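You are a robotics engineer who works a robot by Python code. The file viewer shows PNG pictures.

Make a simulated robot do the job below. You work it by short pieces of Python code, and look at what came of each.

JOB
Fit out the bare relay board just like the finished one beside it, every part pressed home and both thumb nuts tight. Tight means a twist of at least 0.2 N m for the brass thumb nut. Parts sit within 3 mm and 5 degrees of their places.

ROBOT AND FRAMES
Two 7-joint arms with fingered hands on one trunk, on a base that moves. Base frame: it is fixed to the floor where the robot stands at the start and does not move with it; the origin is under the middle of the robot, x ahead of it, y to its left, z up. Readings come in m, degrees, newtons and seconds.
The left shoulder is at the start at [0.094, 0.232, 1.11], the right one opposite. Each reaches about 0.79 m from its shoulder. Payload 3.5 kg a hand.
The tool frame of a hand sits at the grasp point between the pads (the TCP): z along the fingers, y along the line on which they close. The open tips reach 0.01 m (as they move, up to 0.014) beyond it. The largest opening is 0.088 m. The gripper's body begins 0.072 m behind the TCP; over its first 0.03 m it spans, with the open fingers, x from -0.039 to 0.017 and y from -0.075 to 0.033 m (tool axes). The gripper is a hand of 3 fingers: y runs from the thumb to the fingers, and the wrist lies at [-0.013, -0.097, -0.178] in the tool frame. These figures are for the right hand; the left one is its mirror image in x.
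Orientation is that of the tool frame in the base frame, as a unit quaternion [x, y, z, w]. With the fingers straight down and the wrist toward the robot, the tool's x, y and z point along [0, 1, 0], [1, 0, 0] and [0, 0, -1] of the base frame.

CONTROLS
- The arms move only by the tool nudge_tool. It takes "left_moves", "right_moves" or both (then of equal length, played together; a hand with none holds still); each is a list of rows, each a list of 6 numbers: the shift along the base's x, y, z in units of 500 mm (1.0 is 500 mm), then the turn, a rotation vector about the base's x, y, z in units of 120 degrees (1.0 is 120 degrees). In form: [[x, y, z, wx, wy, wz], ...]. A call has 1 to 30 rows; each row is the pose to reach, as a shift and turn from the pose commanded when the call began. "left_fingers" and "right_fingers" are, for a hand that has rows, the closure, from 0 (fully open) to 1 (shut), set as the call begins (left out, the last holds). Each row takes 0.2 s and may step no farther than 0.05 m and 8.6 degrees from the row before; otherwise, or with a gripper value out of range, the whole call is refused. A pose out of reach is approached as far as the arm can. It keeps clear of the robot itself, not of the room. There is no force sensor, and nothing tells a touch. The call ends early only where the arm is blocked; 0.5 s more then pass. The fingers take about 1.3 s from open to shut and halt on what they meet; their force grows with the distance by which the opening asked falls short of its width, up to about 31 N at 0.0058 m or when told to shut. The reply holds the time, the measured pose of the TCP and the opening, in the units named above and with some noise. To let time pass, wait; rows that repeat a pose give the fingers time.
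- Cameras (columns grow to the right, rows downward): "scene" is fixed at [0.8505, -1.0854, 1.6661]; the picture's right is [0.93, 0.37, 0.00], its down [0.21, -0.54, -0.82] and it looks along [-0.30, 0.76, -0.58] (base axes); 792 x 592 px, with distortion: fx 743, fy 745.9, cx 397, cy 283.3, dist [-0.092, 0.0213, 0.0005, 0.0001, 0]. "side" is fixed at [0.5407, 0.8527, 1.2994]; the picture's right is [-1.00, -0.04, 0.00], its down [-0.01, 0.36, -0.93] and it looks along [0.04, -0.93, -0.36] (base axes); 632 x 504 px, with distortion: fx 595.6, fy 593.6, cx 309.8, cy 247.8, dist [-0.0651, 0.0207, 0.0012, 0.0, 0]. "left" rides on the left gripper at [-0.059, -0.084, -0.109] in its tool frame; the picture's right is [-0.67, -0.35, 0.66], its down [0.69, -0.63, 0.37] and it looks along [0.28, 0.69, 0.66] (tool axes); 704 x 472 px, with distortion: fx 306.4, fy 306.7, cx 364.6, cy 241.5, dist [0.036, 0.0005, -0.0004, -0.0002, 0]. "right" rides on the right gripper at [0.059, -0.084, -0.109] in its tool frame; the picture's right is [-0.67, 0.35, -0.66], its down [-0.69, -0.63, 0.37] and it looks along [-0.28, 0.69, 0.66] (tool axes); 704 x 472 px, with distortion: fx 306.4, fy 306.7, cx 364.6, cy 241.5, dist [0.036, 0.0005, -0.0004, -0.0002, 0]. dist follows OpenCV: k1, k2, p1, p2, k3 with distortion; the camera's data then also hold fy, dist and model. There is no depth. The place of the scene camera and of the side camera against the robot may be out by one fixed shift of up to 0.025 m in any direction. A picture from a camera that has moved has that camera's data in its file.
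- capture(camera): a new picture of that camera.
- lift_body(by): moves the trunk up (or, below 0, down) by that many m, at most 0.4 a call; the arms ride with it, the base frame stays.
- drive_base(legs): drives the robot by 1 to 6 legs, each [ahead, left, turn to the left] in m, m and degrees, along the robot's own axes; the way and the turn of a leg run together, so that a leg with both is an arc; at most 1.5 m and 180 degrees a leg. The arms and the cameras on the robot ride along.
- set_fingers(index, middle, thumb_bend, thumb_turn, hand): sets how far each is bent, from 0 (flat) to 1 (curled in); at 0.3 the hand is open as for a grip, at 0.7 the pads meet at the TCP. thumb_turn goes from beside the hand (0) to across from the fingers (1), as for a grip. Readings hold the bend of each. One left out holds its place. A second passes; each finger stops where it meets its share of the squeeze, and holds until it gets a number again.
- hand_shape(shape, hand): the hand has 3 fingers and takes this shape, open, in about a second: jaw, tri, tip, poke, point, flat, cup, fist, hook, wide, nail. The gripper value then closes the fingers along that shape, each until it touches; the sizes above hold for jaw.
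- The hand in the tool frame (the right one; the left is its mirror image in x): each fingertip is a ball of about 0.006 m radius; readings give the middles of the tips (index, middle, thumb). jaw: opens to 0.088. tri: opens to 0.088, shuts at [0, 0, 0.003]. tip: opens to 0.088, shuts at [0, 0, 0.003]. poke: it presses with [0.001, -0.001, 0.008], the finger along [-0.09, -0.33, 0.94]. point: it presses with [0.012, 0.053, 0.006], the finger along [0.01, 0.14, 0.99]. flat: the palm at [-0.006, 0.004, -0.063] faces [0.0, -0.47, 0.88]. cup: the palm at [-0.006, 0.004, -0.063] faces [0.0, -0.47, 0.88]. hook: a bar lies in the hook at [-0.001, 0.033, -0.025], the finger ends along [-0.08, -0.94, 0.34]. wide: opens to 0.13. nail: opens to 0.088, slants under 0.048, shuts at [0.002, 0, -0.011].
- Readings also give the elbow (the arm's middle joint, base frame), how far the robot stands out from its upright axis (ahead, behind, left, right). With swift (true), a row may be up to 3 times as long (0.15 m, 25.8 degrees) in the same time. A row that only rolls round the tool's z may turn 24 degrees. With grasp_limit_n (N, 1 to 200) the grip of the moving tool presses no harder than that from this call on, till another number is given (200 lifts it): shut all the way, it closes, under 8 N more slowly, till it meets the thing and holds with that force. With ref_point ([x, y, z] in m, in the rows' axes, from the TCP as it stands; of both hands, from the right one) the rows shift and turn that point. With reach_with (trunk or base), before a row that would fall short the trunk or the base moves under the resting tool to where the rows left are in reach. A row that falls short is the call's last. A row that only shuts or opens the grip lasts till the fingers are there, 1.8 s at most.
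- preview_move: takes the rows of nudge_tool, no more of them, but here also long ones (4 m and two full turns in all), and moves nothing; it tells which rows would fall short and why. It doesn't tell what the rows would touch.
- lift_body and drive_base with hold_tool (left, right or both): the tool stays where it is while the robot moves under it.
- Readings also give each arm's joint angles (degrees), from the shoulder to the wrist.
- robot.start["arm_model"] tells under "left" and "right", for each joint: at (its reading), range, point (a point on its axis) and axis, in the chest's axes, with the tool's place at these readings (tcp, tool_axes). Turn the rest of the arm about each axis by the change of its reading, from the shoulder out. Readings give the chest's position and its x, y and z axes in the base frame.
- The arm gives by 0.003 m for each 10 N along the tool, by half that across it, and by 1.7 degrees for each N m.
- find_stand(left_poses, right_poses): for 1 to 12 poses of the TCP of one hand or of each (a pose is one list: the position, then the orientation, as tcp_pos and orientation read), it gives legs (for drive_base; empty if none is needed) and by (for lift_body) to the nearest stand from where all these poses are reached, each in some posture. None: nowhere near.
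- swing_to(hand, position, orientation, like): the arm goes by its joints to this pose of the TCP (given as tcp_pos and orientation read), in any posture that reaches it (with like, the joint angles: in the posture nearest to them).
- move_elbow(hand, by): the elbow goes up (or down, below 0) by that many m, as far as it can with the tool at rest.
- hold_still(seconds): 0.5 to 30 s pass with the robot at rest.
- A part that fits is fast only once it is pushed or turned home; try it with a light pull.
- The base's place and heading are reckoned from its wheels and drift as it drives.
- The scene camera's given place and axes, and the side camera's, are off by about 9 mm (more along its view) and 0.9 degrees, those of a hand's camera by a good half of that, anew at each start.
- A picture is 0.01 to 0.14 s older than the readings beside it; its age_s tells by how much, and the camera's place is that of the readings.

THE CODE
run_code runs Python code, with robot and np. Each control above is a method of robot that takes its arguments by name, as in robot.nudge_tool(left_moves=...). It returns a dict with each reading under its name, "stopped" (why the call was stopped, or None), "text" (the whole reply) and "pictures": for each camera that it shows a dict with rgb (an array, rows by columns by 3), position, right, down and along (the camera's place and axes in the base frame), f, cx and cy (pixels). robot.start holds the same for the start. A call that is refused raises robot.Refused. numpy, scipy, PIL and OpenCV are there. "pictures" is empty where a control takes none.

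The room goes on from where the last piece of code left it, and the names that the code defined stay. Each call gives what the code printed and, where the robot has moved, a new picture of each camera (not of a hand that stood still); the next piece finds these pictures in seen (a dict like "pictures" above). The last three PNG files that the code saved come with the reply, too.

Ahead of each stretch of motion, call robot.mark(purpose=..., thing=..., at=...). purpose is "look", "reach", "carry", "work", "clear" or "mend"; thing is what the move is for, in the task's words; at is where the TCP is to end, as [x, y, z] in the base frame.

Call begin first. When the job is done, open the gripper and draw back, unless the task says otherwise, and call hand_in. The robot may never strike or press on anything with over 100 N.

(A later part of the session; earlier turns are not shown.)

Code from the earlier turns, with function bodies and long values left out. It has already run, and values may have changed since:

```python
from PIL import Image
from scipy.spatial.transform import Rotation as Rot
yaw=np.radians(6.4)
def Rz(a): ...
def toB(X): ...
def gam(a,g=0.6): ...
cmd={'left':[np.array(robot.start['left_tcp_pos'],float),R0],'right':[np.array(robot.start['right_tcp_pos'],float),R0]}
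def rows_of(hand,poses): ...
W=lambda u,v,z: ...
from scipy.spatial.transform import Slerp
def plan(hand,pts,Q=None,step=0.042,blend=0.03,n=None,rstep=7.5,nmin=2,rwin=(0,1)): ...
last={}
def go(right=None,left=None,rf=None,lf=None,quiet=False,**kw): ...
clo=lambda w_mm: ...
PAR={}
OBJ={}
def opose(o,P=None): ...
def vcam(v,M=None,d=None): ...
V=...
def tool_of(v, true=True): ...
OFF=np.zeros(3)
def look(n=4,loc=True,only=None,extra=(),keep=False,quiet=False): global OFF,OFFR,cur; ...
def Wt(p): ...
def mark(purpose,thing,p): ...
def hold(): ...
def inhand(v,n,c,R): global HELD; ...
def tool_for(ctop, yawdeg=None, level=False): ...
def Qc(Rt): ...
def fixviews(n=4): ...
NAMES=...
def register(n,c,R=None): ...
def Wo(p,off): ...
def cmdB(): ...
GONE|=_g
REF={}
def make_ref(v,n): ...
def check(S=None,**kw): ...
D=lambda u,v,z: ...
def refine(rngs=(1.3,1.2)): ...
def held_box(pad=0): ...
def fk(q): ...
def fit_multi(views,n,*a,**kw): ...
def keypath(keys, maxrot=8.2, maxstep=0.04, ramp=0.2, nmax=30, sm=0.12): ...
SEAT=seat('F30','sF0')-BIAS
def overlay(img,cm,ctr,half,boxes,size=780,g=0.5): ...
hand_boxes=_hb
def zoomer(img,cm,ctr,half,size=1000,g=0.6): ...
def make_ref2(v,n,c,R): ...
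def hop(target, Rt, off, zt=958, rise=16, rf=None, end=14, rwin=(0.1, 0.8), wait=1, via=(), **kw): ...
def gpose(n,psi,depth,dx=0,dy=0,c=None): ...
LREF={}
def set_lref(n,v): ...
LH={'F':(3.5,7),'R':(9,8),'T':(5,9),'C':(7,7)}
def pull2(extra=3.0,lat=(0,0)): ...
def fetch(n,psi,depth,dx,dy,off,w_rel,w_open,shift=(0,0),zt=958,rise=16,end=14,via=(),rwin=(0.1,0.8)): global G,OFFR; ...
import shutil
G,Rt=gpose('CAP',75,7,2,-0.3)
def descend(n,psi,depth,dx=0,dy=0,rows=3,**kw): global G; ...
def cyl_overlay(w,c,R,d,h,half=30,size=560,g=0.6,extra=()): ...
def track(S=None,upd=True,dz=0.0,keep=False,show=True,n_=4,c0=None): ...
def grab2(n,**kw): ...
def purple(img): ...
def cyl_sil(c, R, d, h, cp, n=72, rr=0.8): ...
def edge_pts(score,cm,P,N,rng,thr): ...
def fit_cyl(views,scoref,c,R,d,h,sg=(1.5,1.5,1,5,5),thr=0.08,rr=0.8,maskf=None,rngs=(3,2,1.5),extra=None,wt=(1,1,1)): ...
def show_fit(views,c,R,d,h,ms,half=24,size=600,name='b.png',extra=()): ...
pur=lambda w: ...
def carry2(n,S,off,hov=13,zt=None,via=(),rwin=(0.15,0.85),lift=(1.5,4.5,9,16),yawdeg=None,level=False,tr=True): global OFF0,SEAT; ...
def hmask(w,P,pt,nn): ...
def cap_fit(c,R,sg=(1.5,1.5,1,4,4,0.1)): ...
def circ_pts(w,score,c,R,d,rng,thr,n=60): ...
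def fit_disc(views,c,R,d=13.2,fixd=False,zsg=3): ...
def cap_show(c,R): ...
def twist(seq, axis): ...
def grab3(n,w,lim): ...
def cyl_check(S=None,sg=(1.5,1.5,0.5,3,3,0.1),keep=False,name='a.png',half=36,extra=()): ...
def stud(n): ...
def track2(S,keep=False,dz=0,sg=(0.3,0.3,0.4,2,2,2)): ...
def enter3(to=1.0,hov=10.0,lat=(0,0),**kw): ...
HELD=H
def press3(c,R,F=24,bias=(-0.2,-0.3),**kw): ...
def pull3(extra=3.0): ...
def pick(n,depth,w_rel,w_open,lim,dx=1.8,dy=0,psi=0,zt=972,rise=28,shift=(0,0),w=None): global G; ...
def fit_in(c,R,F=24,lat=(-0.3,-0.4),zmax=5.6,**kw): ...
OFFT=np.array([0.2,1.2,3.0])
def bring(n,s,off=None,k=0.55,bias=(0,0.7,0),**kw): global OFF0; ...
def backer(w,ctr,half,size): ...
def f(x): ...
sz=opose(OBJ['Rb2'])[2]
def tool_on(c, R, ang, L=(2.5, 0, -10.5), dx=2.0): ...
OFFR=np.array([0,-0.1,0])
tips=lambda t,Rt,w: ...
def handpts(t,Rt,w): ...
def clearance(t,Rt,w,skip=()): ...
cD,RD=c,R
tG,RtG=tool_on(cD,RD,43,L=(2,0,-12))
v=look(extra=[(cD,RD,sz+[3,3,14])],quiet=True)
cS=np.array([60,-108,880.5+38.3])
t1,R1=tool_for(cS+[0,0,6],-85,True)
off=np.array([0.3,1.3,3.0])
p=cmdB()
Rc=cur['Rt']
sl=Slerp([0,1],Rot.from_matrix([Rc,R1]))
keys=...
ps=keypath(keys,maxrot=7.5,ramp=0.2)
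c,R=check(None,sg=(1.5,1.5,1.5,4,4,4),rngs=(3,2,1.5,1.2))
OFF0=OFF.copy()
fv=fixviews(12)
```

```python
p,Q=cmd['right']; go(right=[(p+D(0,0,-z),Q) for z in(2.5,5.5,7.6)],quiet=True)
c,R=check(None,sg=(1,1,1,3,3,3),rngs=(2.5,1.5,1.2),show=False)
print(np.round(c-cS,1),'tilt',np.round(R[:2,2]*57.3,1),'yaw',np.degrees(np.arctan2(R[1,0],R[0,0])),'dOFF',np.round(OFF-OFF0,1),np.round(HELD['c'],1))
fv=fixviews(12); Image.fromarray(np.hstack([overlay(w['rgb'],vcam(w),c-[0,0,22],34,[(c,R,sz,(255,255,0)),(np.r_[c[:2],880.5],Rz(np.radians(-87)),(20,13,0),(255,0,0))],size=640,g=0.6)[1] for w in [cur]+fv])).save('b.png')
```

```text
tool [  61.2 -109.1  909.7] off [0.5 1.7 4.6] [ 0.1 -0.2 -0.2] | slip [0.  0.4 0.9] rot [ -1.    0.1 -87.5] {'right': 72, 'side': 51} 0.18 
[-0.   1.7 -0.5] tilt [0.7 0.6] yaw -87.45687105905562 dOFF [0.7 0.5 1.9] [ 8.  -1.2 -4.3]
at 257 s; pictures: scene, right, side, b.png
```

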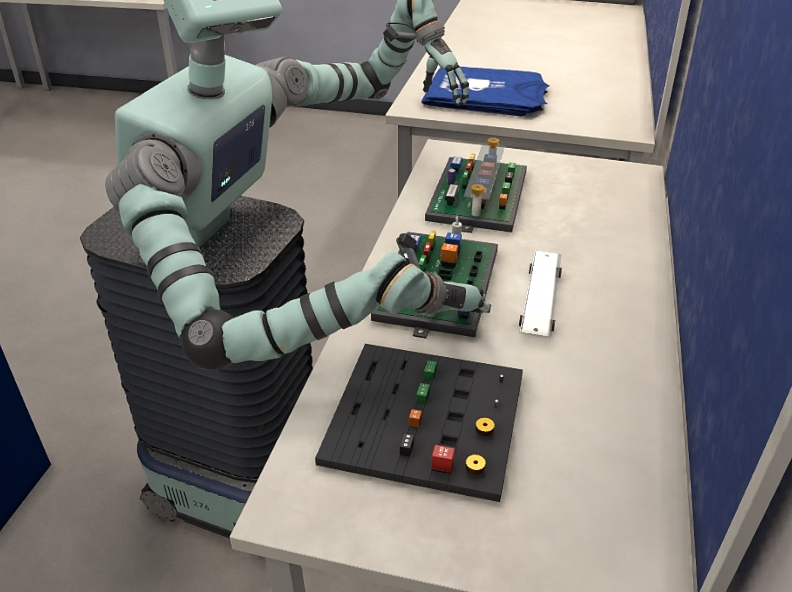

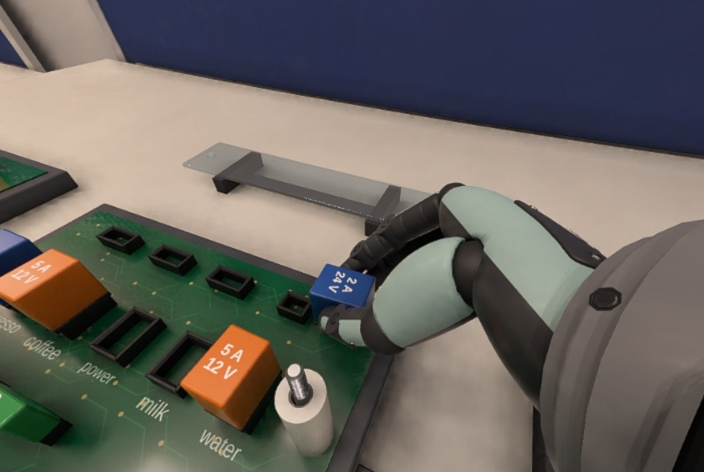

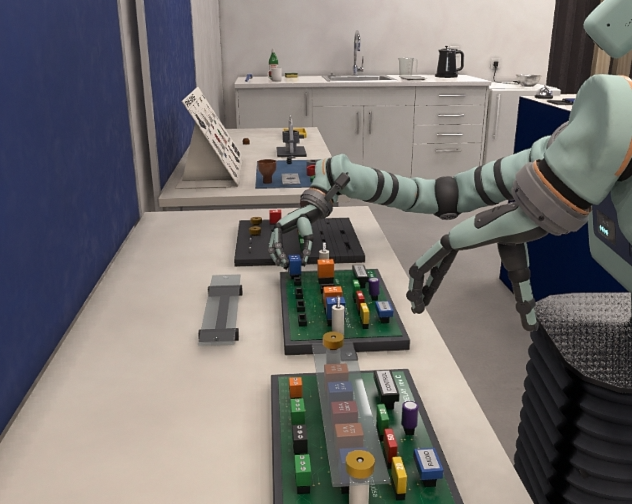

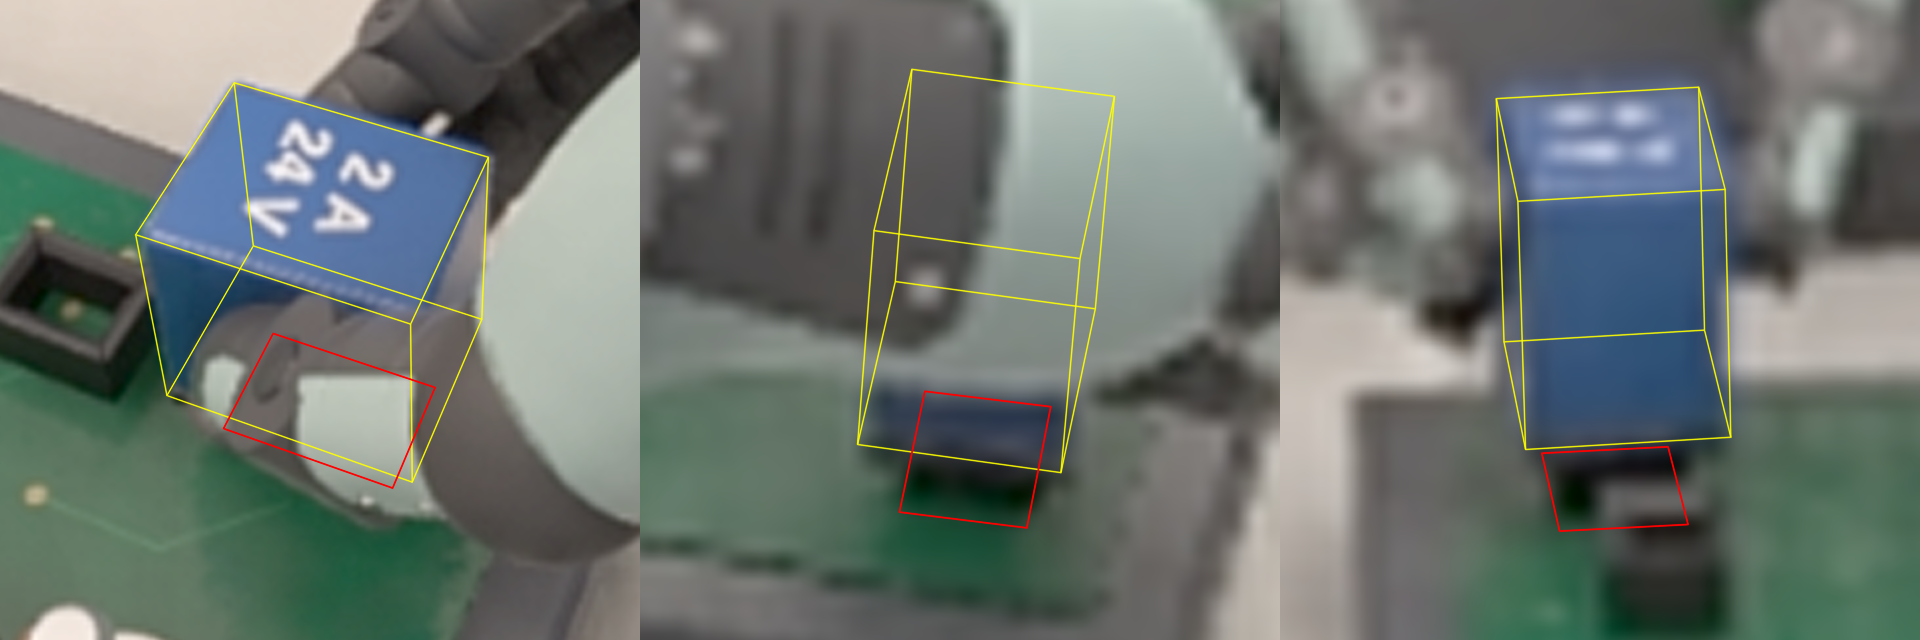

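```python
cT=c.copy(); RT=Rz(np.radians(-87.4)); p,Q=cmd['right']
go(right=[(p+D(0.2,0.2,1.5),Q)]*2,rf=clo(31),quiet=True)
v=look(extra=[held_box()],quiet=True); fv=fixviews(6)
c,R,cnt,e=fit_multi([v]+fv,'Rb2',cT,RT,hb=hand_boxes(v),sg=(1,1,1,2,2,2),rngs=(2.5,1.5,1.2)); print(np.round(c-cT,1),'tilt',np.round(R[:2,2]*57.3,1),'yaw',np.degrees(np.arctan2(R[1,0],R[0,0])),last['right_grip_width'])
assert np.abs(R[:2,2]*57.3).max()<3 and np.abs(c-cT).max()<2
cT=c.copy(); yT=np.degrees(np.arctan2(R[1,0],R[0,0])); RT=Rz(np.radians(yT))
tV,RtV=tool_on(cT,RT,0,L=(0,0,-9.5),dx=1.8); mark('reach',NAMES['Rb2'],tV)
go(right=plan('right',[Wt(tV+[0,0,0])],Qc(RtV),rstep=7),quiet=True)
v=look(n=8,extra=[(cT,RT,sz+[3,3,14])],keep=True); fv=fixviews(8); REF.pop('Rb2',None)
c,R,cnt,e=fit_multi([v]+fv,'Rb2',cT,RT,hb=hand_boxes(v),sg=(1,1,1,0.3,0.3,2),rngs=(2.5,1.5,1.2)); print(np.round(c,1),np.round(c-cT,1),'yaw',np.degrees(np.arctan2(R[1,0],R[0,0])),cnt,e,'miss',np.round(v['t']-tool_on(c,R,0,L=(0,0,-9.5),dx=1.8)[0],1))
Image.fromarray(np.hstack([overlay(w['rgb'],vcam(w),c-[0,0,18],34,[(c,R,sz,(255,255,0))],size=640,g=0.6)[1] for w in [cur]+fv])).save('b.png')
```

```text
[0.5 0.1 0.1] tilt [2.  1.2] yaw -87.10066295199198 0.021
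look (421, 0.21) tool [  60.  -105.   912.1] vis-nom [ 0.6 -0.4 -0.3] off [0.2 0.9 3.4] [ 0.11  0.04 -0.01] tcp-reading [-1.3 -0.4 -0.8]
[  60.4 -106.4  918.8] [-0.1 -0.1  0.4] yaw -86.90141761447792 {'right': 116, 'scene': 59, 'side': 53} 0.15 miss [-0.3 -0.5 -0.2]
at 260 s; pictures: scene, right, side, b.png
```

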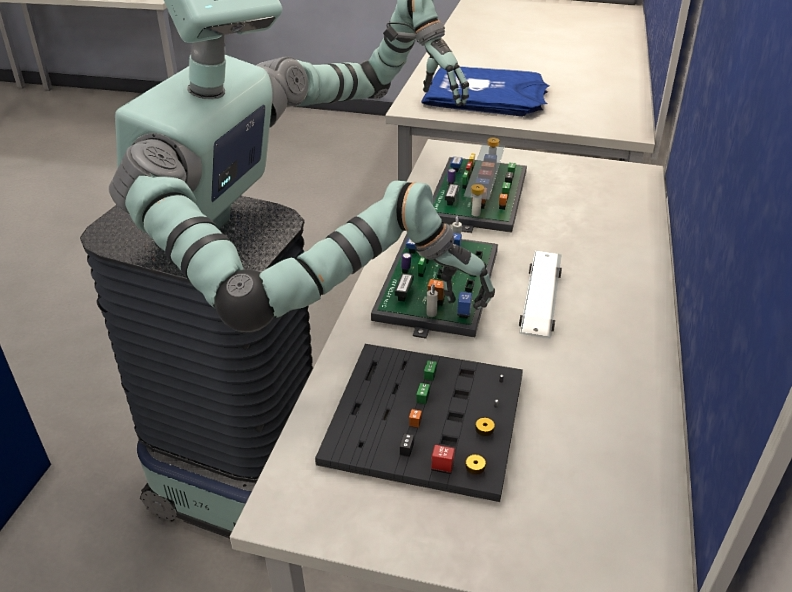

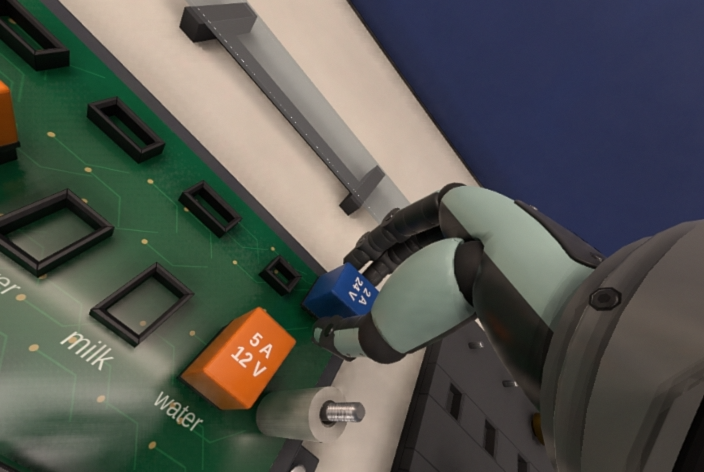

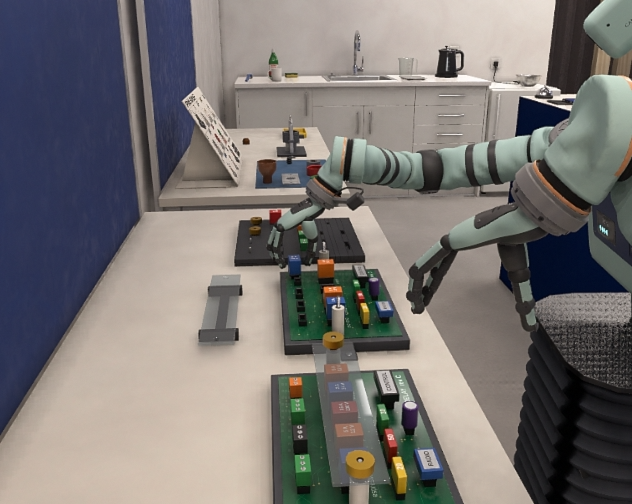

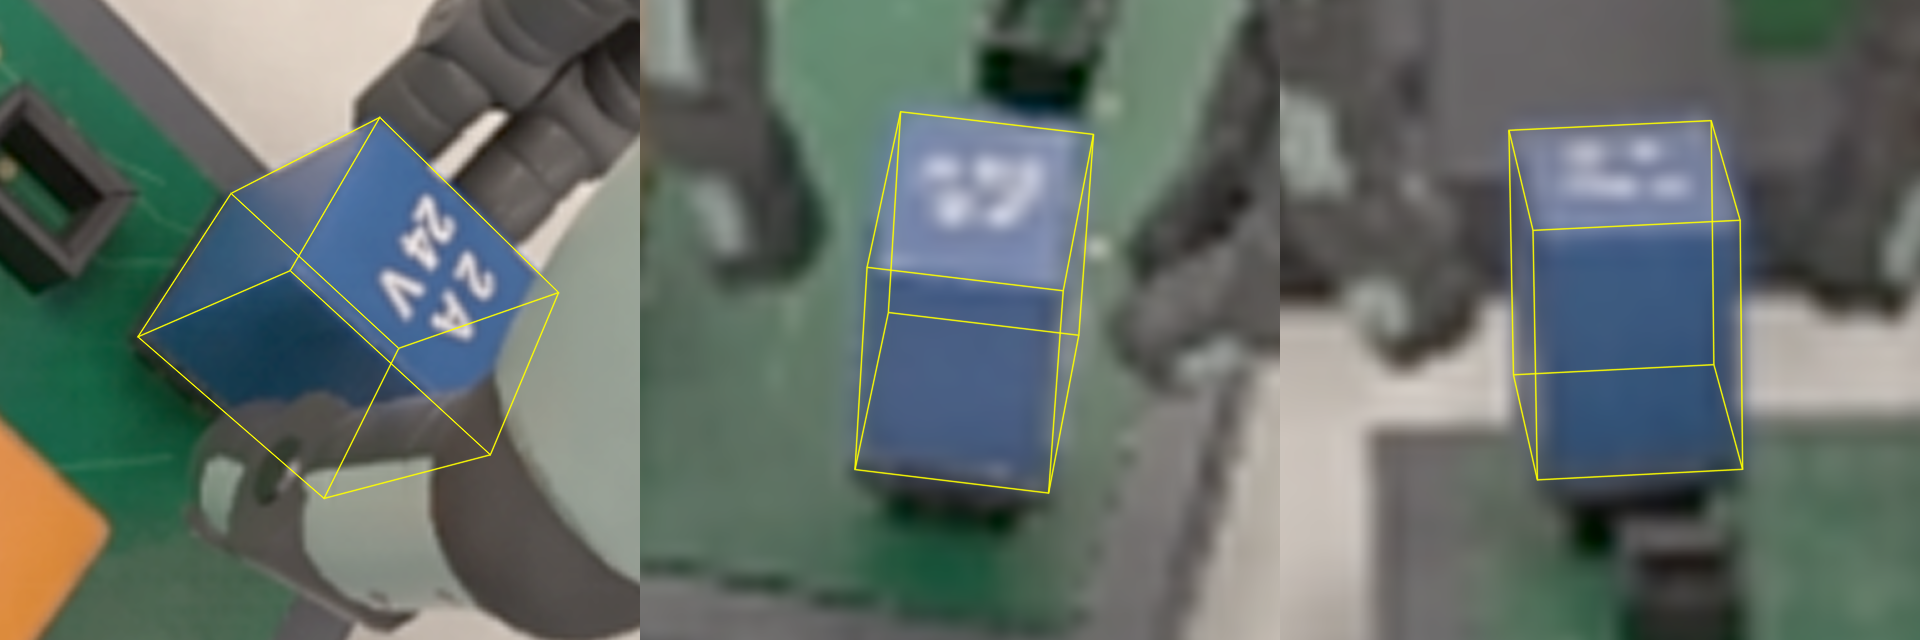

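```python
cT=c.copy(); RT=Rz(np.arctan2(R[1,0],R[0,0])); LREF['Rb2']=(v,cT.copy(),RT.copy()); make_ref2(v,'Rb2',cT,RT); inhand(v,'Rb2',cT,RT); LH['R']=(8,6.5)
go(right=hold(),rf=clo(14.5),grasp_limit_n=22,quiet=True)
c,R=track(cT,c0=(cT,RT)); print(np.round(HELD['c'],1),last['right_grip_width'],last['right_fingertips']); shutil.copy('a.png','b.png')
assert last['right_grip_width']<0.0185
c,R=bring('Rb2','sR1',off=np.array([0.1,2.6,3.2]),zt=958,lift=(2,7,16),rwin=(0.1,0.85),bias=(0,0,0))
print(last['right_fingertips'],last['right_joint angles'])
```

```text
tool [  59.9 -105.1  912. ] off [0.1 0.8 3.3] [0.1 0.1 0. ] | print [ 0.3 -0.5] 0.84 rot [  0.   -0.  -86.9] | to seat [-0.5 -0.3  0. ]
[-1.5 -0.2 -6.8] 0.0149 [[0.0062, 0.0119, 0.0034], [-0.0091, 0.015, 0.0028], [-0.001, -0.0144, 0.0014]]
  tool [  5.4 -44.3 925.5] off [0.8 1.  2.9] [ 0.1  0.1 -0.1] | print [ 0.  -0.4] 0.95 rot [ 0.3 -0.1  0. ] 
   edges [ 0.5  0.2 -0.1] rot [-0.1  1.2  2.7] {'right': 86, 'scene': 31, 'side': 21} 0.17 | to seat [ 1.2 -1.8 12.6] tip [ 0.39 -1.88]
   used rot [0.1 0.6 1.5]
[[0.0054, 0.0129, 0.0041], [-0.0091, 0.015, 0.0028], [0.0004, -0.0152, 0.0021]] [73.7, 36.4, -34.2, 79.2, 125.7, -107.0, -13.2]
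at 266 s; pictures: scene, right, side, b.png, a.png
```

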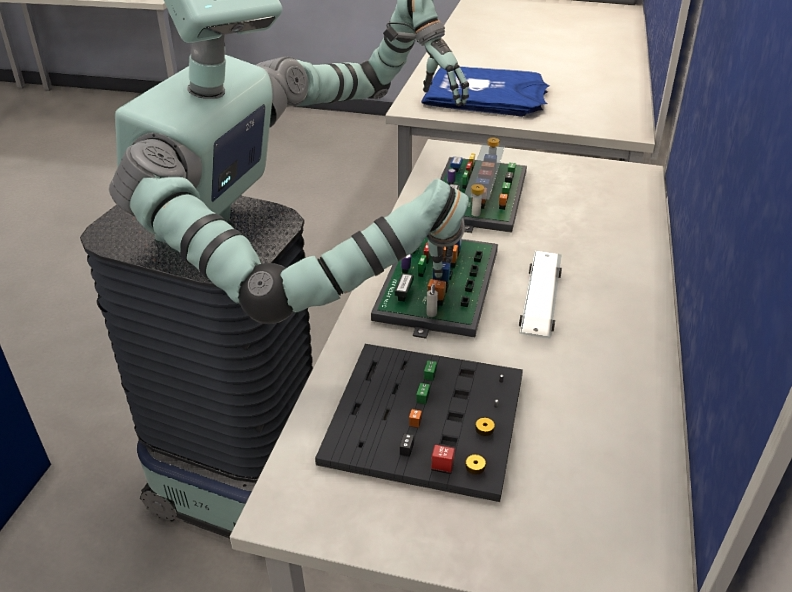

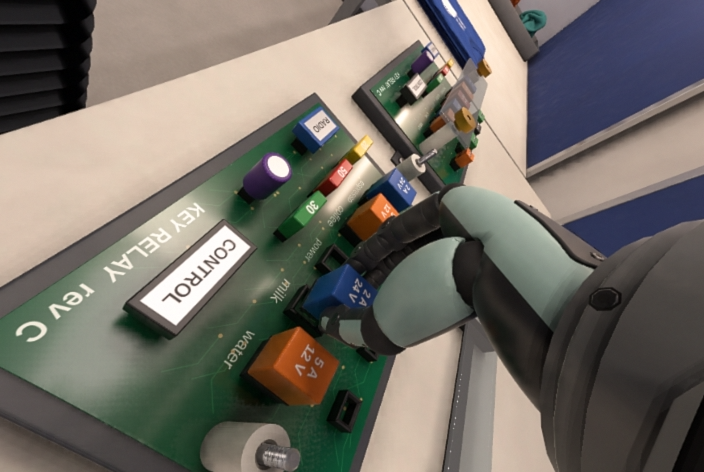

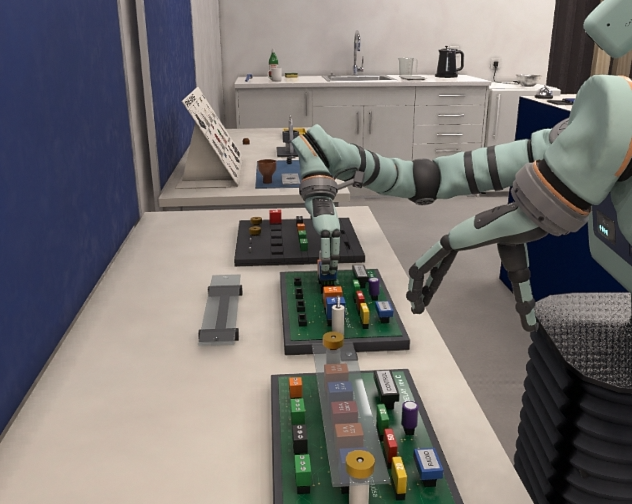

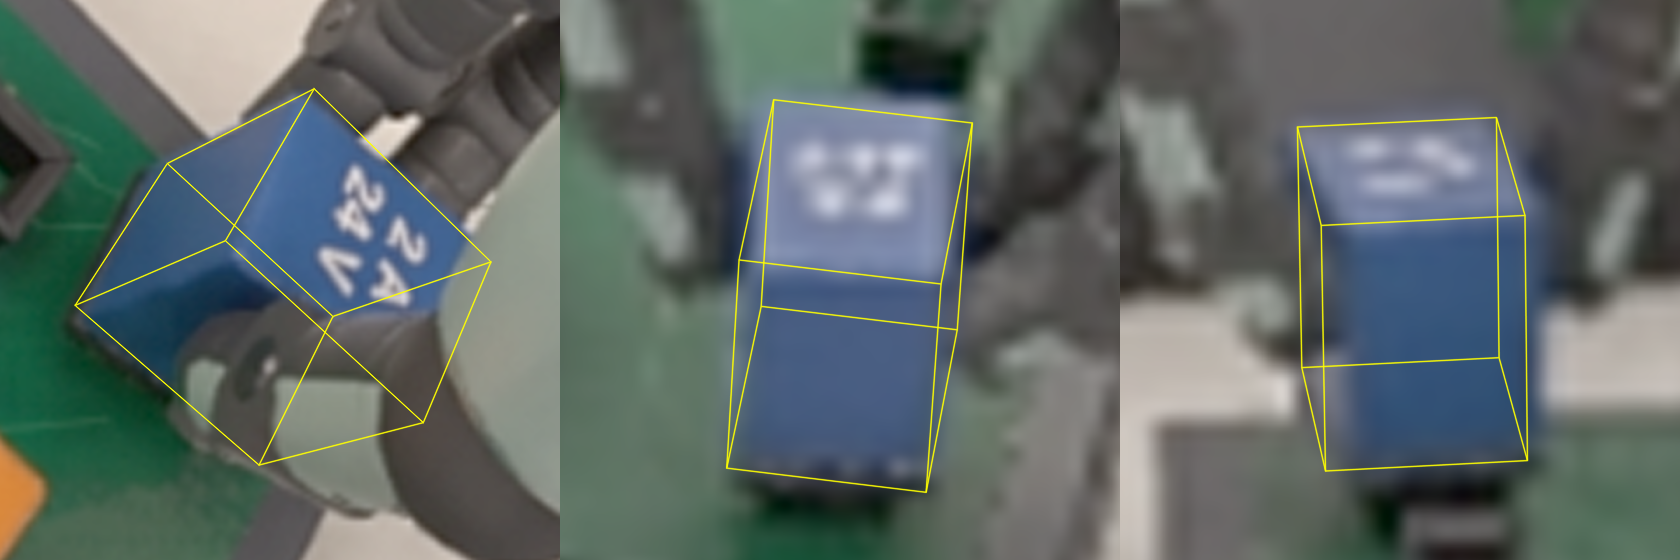

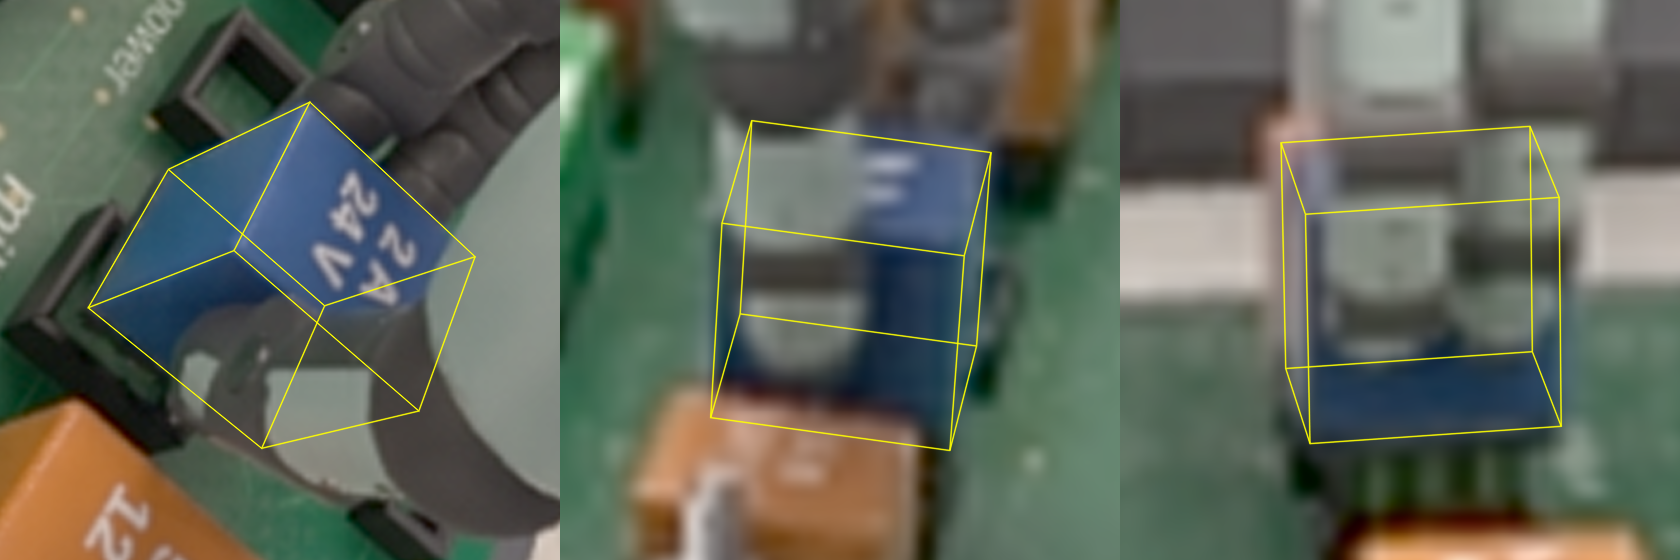

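```python
R=Rot.from_rotvec(np.radians([0,0.4,2.7])).as_matrix(); c=c+[-0.5,0,0]; q=HELD['q']; inhand(cur,'Rb2',c,R); HELD['q']=q
LREF['Rb2']=(cur,c.copy(),R.copy()); make_ref2(cur,'Rb2',c,R)
c,R=fit_in(c,R,lat=(0.3,-0.1),bias=(0.3,-0.1),grasp_limit_n=26)
```

```text
tool [  4.9 -42.1 916.4] off [0.7 1.5 5.4] [ 0.2  0.1 -0. ] | print [-0.1  0.4] 0.98 rot [ 0.  -0.   0.3] 
   edges [-0.3 -0.1  0. ] rot [ 0.1 -0.7  0.9] {'right': 92, 'scene': 20, 'side': 10} 0.13 | to seat [-0.2  0.7  4.3] tip [0.33 0.78]
  push ~8 N
  tool [  5.1 -42.3 910.1] off [0.4 2.  8.9] [ 0.3  0.1 -0. ] | print [0.8 0.3] 0.97 rot [ 0.2 -0.8  0.8] 
   edges [-0.1 -0.2 -0.1] rot [ 0.4  0.7 -0.4] {'right': 85, 'scene': 25, 'side': 7} 0.16 | to seat [ 0.7  0.5 -1.4] tip [0.19 0.8 ]
  lat [ 0.4 -0.7] push ~20 N
  tool [  5.  -42.3 912.2] off [0.6 1.4 2.1] [0.1 0.3 0. ] | print [0. 0.] 0.98 rot [ 0.2  1.  -0.4] 
   edges [-0.2 -0.1  0. ] rot [-0.1  0.4 -0.1] {'right': 87, 'scene': 25, 'side': 8} 0.14 | to seat [ 0.5  0.5 -1. ] tip [0.18 0.41]
  pull ~3 N, part rose 0.3
at 270 s; pictures: scene, right, side, a.png
```

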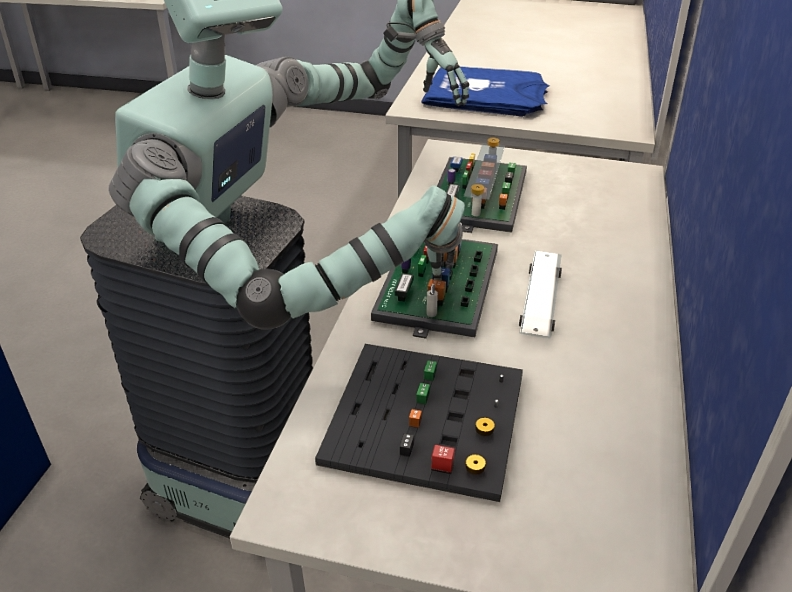

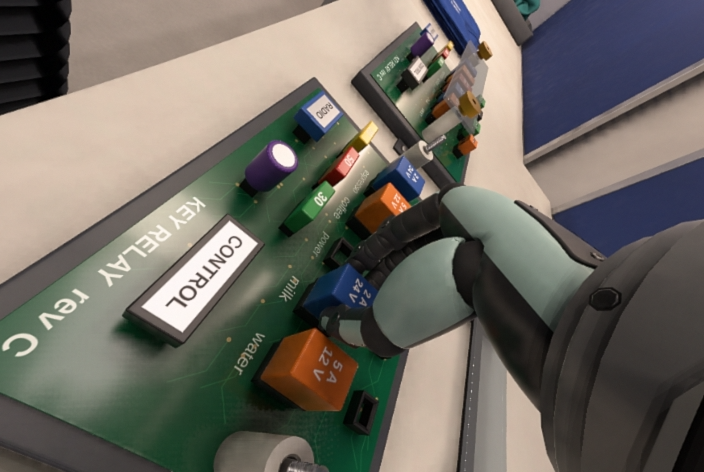

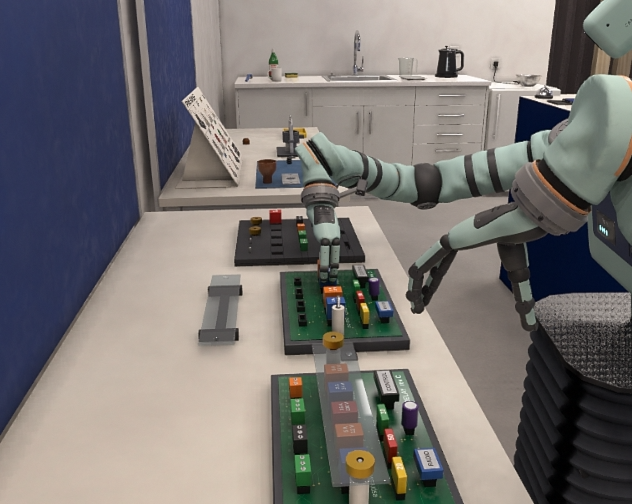

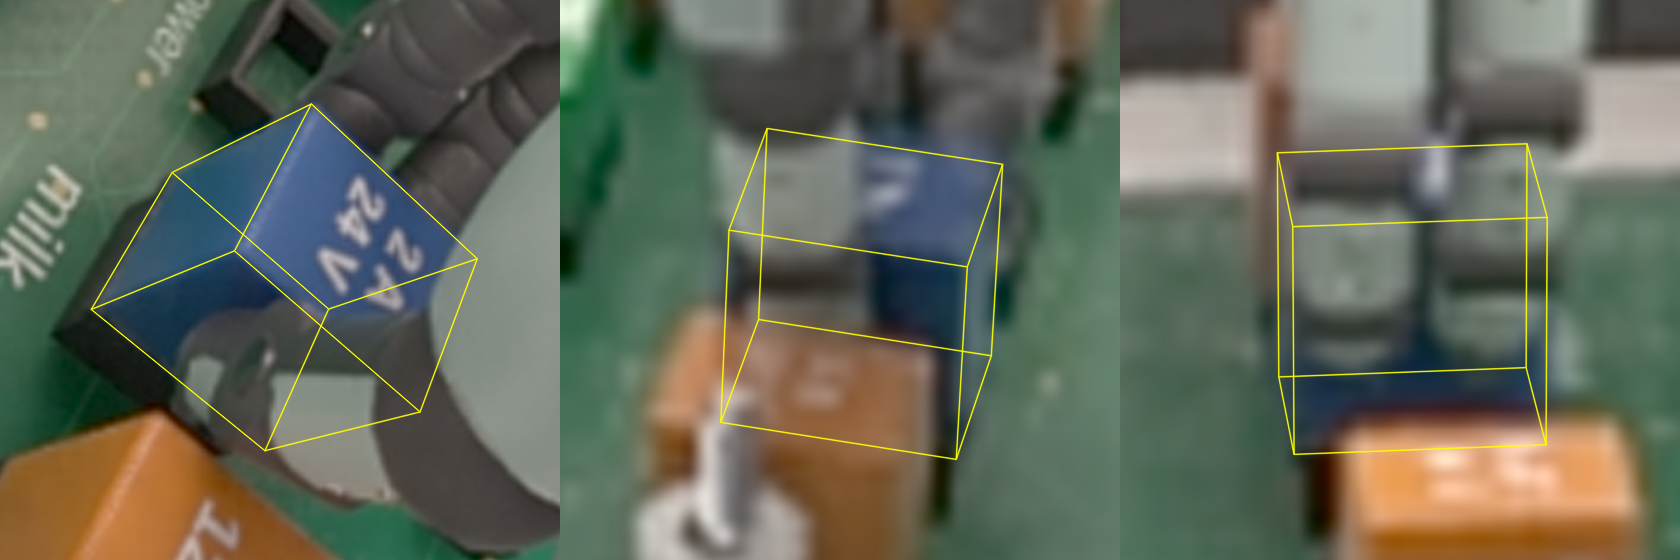

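```python
register('Rb2',SEAT+[0,0,0]); LH['R']=(8,8)
def grab4(n,w,lim):
    c0,R0_=opose(OBJ[n])[:2]; inhand(cur,n,c0,R0_); e=(G-cur['t'])*[1,1,0]; p,Q=cmd['right']
    if np.abs(e).max()>0.9: go(right=[(p+D(*e),Q)],quiet=True)
    go(right=hold(),rf=clo(w),quiet=True,grasp_limit_n=lim); GONE.add(n)
    c,R=track(c0,c0=(c0,R0_)); tp=np.array(last['right_fingertips'])*1000
    print('  in hand',np.round(HELD['c'],1),'w',last['right_grip_width'],tp.round(1).tolist()); return c,R
def pick(n,depth,w_rel,w_open,w,lim,dx=1.8,dy=0,psi=0,zt=966,rise=20,shift=(0,0),rwin=(0.1,0.8)):
    global G
    G,Rt=gpose(n,psi,depth,dx,dy); m=HELD['n']; print('  clear',clearance(G,Rt,w_open,skip=(n,)))
    ps=hop(G,Rt,OFFT,zt=zt,rise=rise,end=17,rwin=rwin); Q=ps[-1][1]; g=G-OFFT; d=D(shift[0],shift[1],0)
    ps=ps[:-1]+[(W(*(g+[0,0,z])),Q) for z in(16,8.5,3,0)]
    mark('clear',NAMES[m],cur['t']+[0,0,rise]); go(right=[(p+d,Q_) for p,Q_ in ps[:3]],rf=clo(w_rel),quiet=True)
    mark('reach',NAMES[n],G); go(right=ps[3:],rf=clo(w_open),quiet=True)
    v=look(keep=True,quiet=True); refine((1.3,)); v['t'],v['Rt']=tool_of(v); G,Rt=gpose(n,psi,depth,dx,dy); set_lref(n,v); make_ref(v,n)
    e=v['t']-G; print('  ',n,np.round(opose(OBJ[n])[0],1),round(PAR[OBJ[n]['yaw']],1),'miss',np.round(e,1),'off',np.round(OFF,1),np.round(OFFR,1))
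    assert np.abs(e).max()<2.5
    return grab4(n,w,lim)
OFFT=np.array([0.2,0.8,2.7]); OFFR=np.array([0.1,0.1,0])
print(clearance(*gpose('Rr',0,8.5,1.8,0),35,skip=('Rr',)))
c,R=pick('Rr',8.5,24.5,35,21.5,24,shift=(0,0.8))
```

```text
[(3.2, 'N2'), (15.0, 'tray'), (17.6, 'Tk')]
  clear [(3.2, 'N2'), (15.0, 'tray'), (17.6, 'Tk')]
   Rr [  89.4 -433.6  905.7] 0.6 miss [ 1.  -0.4  0.6] off [0.5 0.7 3. ] [-0.2 -0.2  0. ]
  tool [  89.5 -432.1  900.8] off [0.7 0.6 3.1] [-0.1 -0.2  0. ] | print [ 0.6 -0.3] 0.96 rot [-0.  -0.   0.6] | to seat [ 0.6 -0.3  0. ]
  in hand [-1.8  0.5 -4.9] w 0.0227 [[5.8, 17.5, 3.0], [-8.6, 19.2, 2.2], [0.4, -17.1, 2.4]]
at 279 s; pictures: scene, right, side, a.png
```

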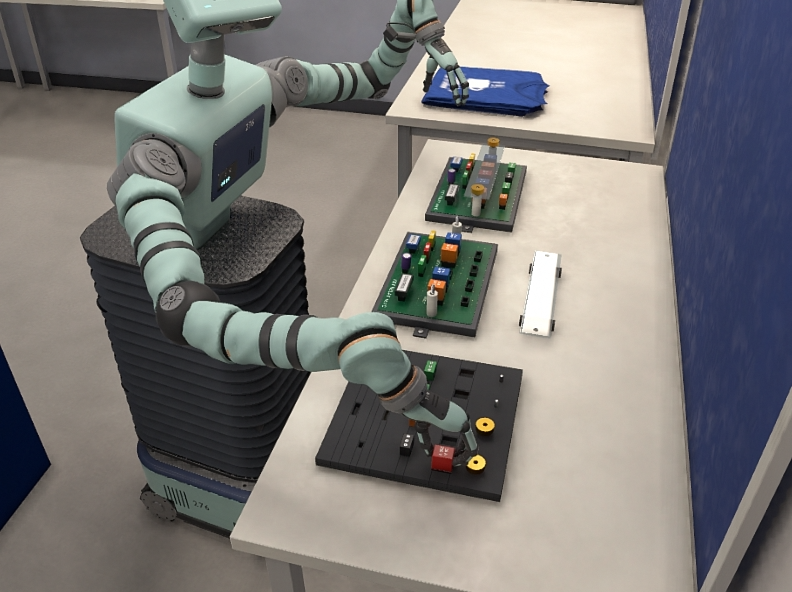

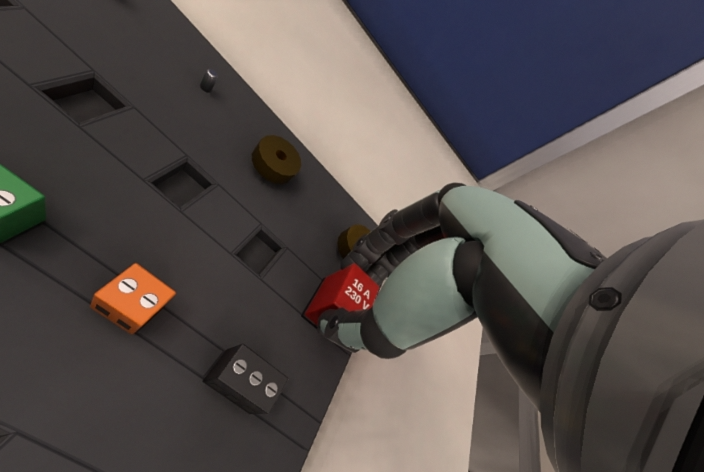

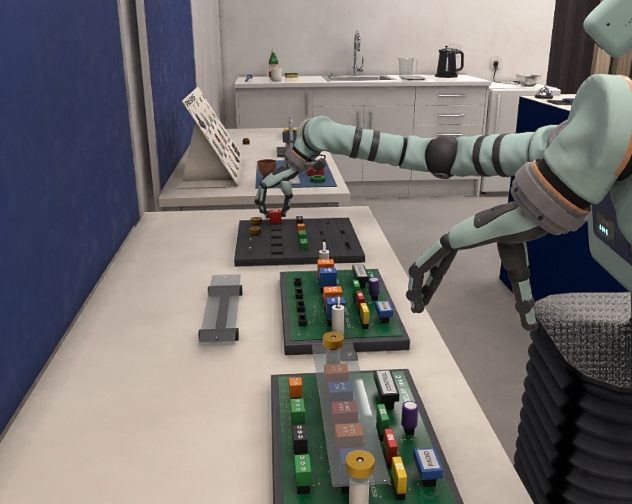

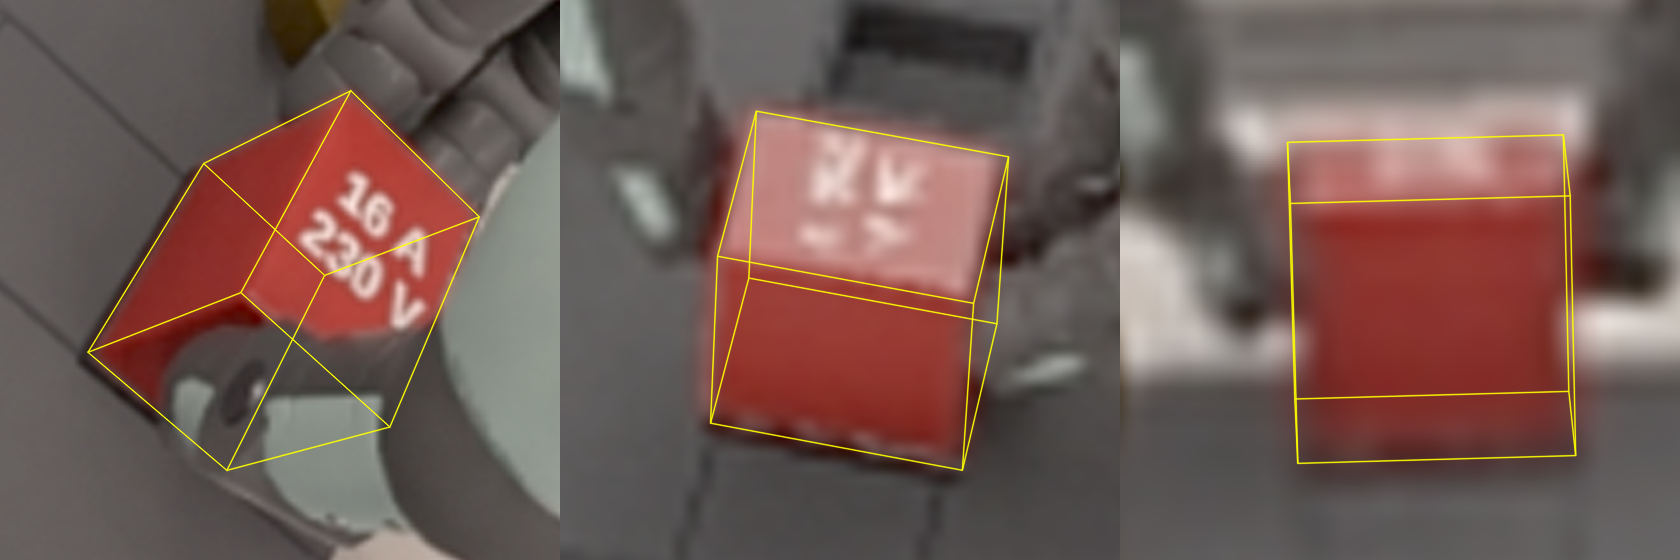

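```python
c,R=bring('Rr','sR2',via=[(62,-125,983)]); print(last['right_fingertips'],last['right_grip_width'])
```

```text
tool [  4.9  -1.1 927.2] off [0.1 1.7 2.8] [ 0.  -0.2  0.2] | print [-3.   2.4] 0.1 rot [0.3 0.2 0.3] 
   edges [ 0.4  0.  -0.8] rot [ 0.6 -0.6 -0. ] {'right': 55, 'scene': 24, 'side': 22} 0.1 | to seat [-2.6  2.9 11.8] tip [-2.17  3.32]
   used rot [0.5 0.1 0.1]
[[0.0048, 0.0171, 0.0045], [-0.0087, 0.0161, 0.0022], [-0.0002, -0.0166, 0.0031]] 0.0196
at 283 s; pictures: scene, right, side, a.png
```

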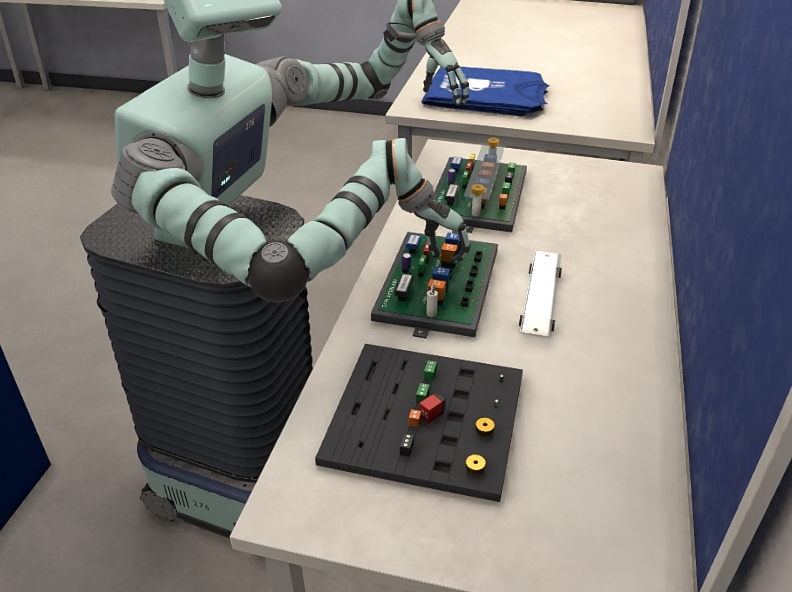

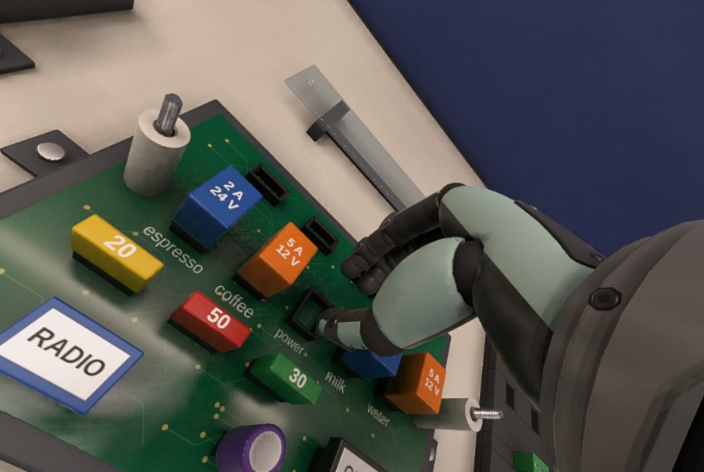

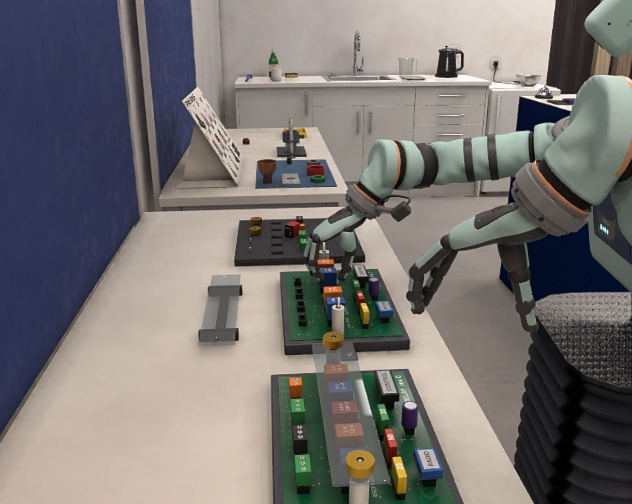

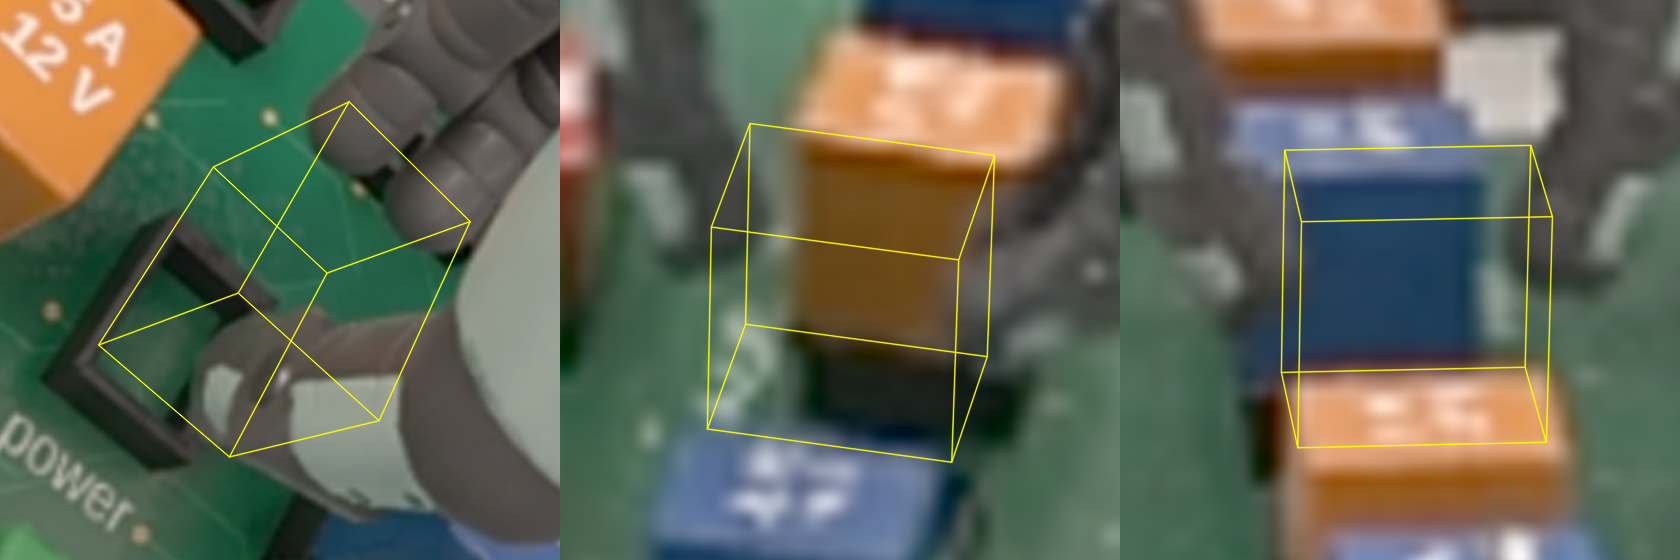

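```python
import inspect
V.pop()
fv=fixviews(8)
print(fv[0].keys())
from PIL import Image
im,bk=zoomer(fv[0]['img'] if 'img' in fv[0] else fv[0]['rgb'],vcam(fv[0]),np.array([60,-345,885.]),75,1000,0.7)
Image.fromarray(im).save('a.png')
im,bk=zoomer(fv[1]['img'] if 'img' in fv[1] else fv[1]['rgb'],vcam(fv[1]),np.array([60,-345,885.]),100,1000,0.7)
Image.fromarray(im).save('b.png')
w=look(4,loc=False)
Image.fromarray(gam(w['img'],0.7)).save('c.png')
```

```text
dict_keys(['cam', 'nom', 'img', 'rgb', 'gone', 'd', 'mask'])
look None tool [  5.7  -0.4 927.3] vis-nom [0. 0. 0.] off [0.9 2.4 2.9] [ 0.03 -0.32  0.19] tcp-reading [-1.2  0.6 -1. ]
at 283 s; pictures: a.png, b.png, c.png
```

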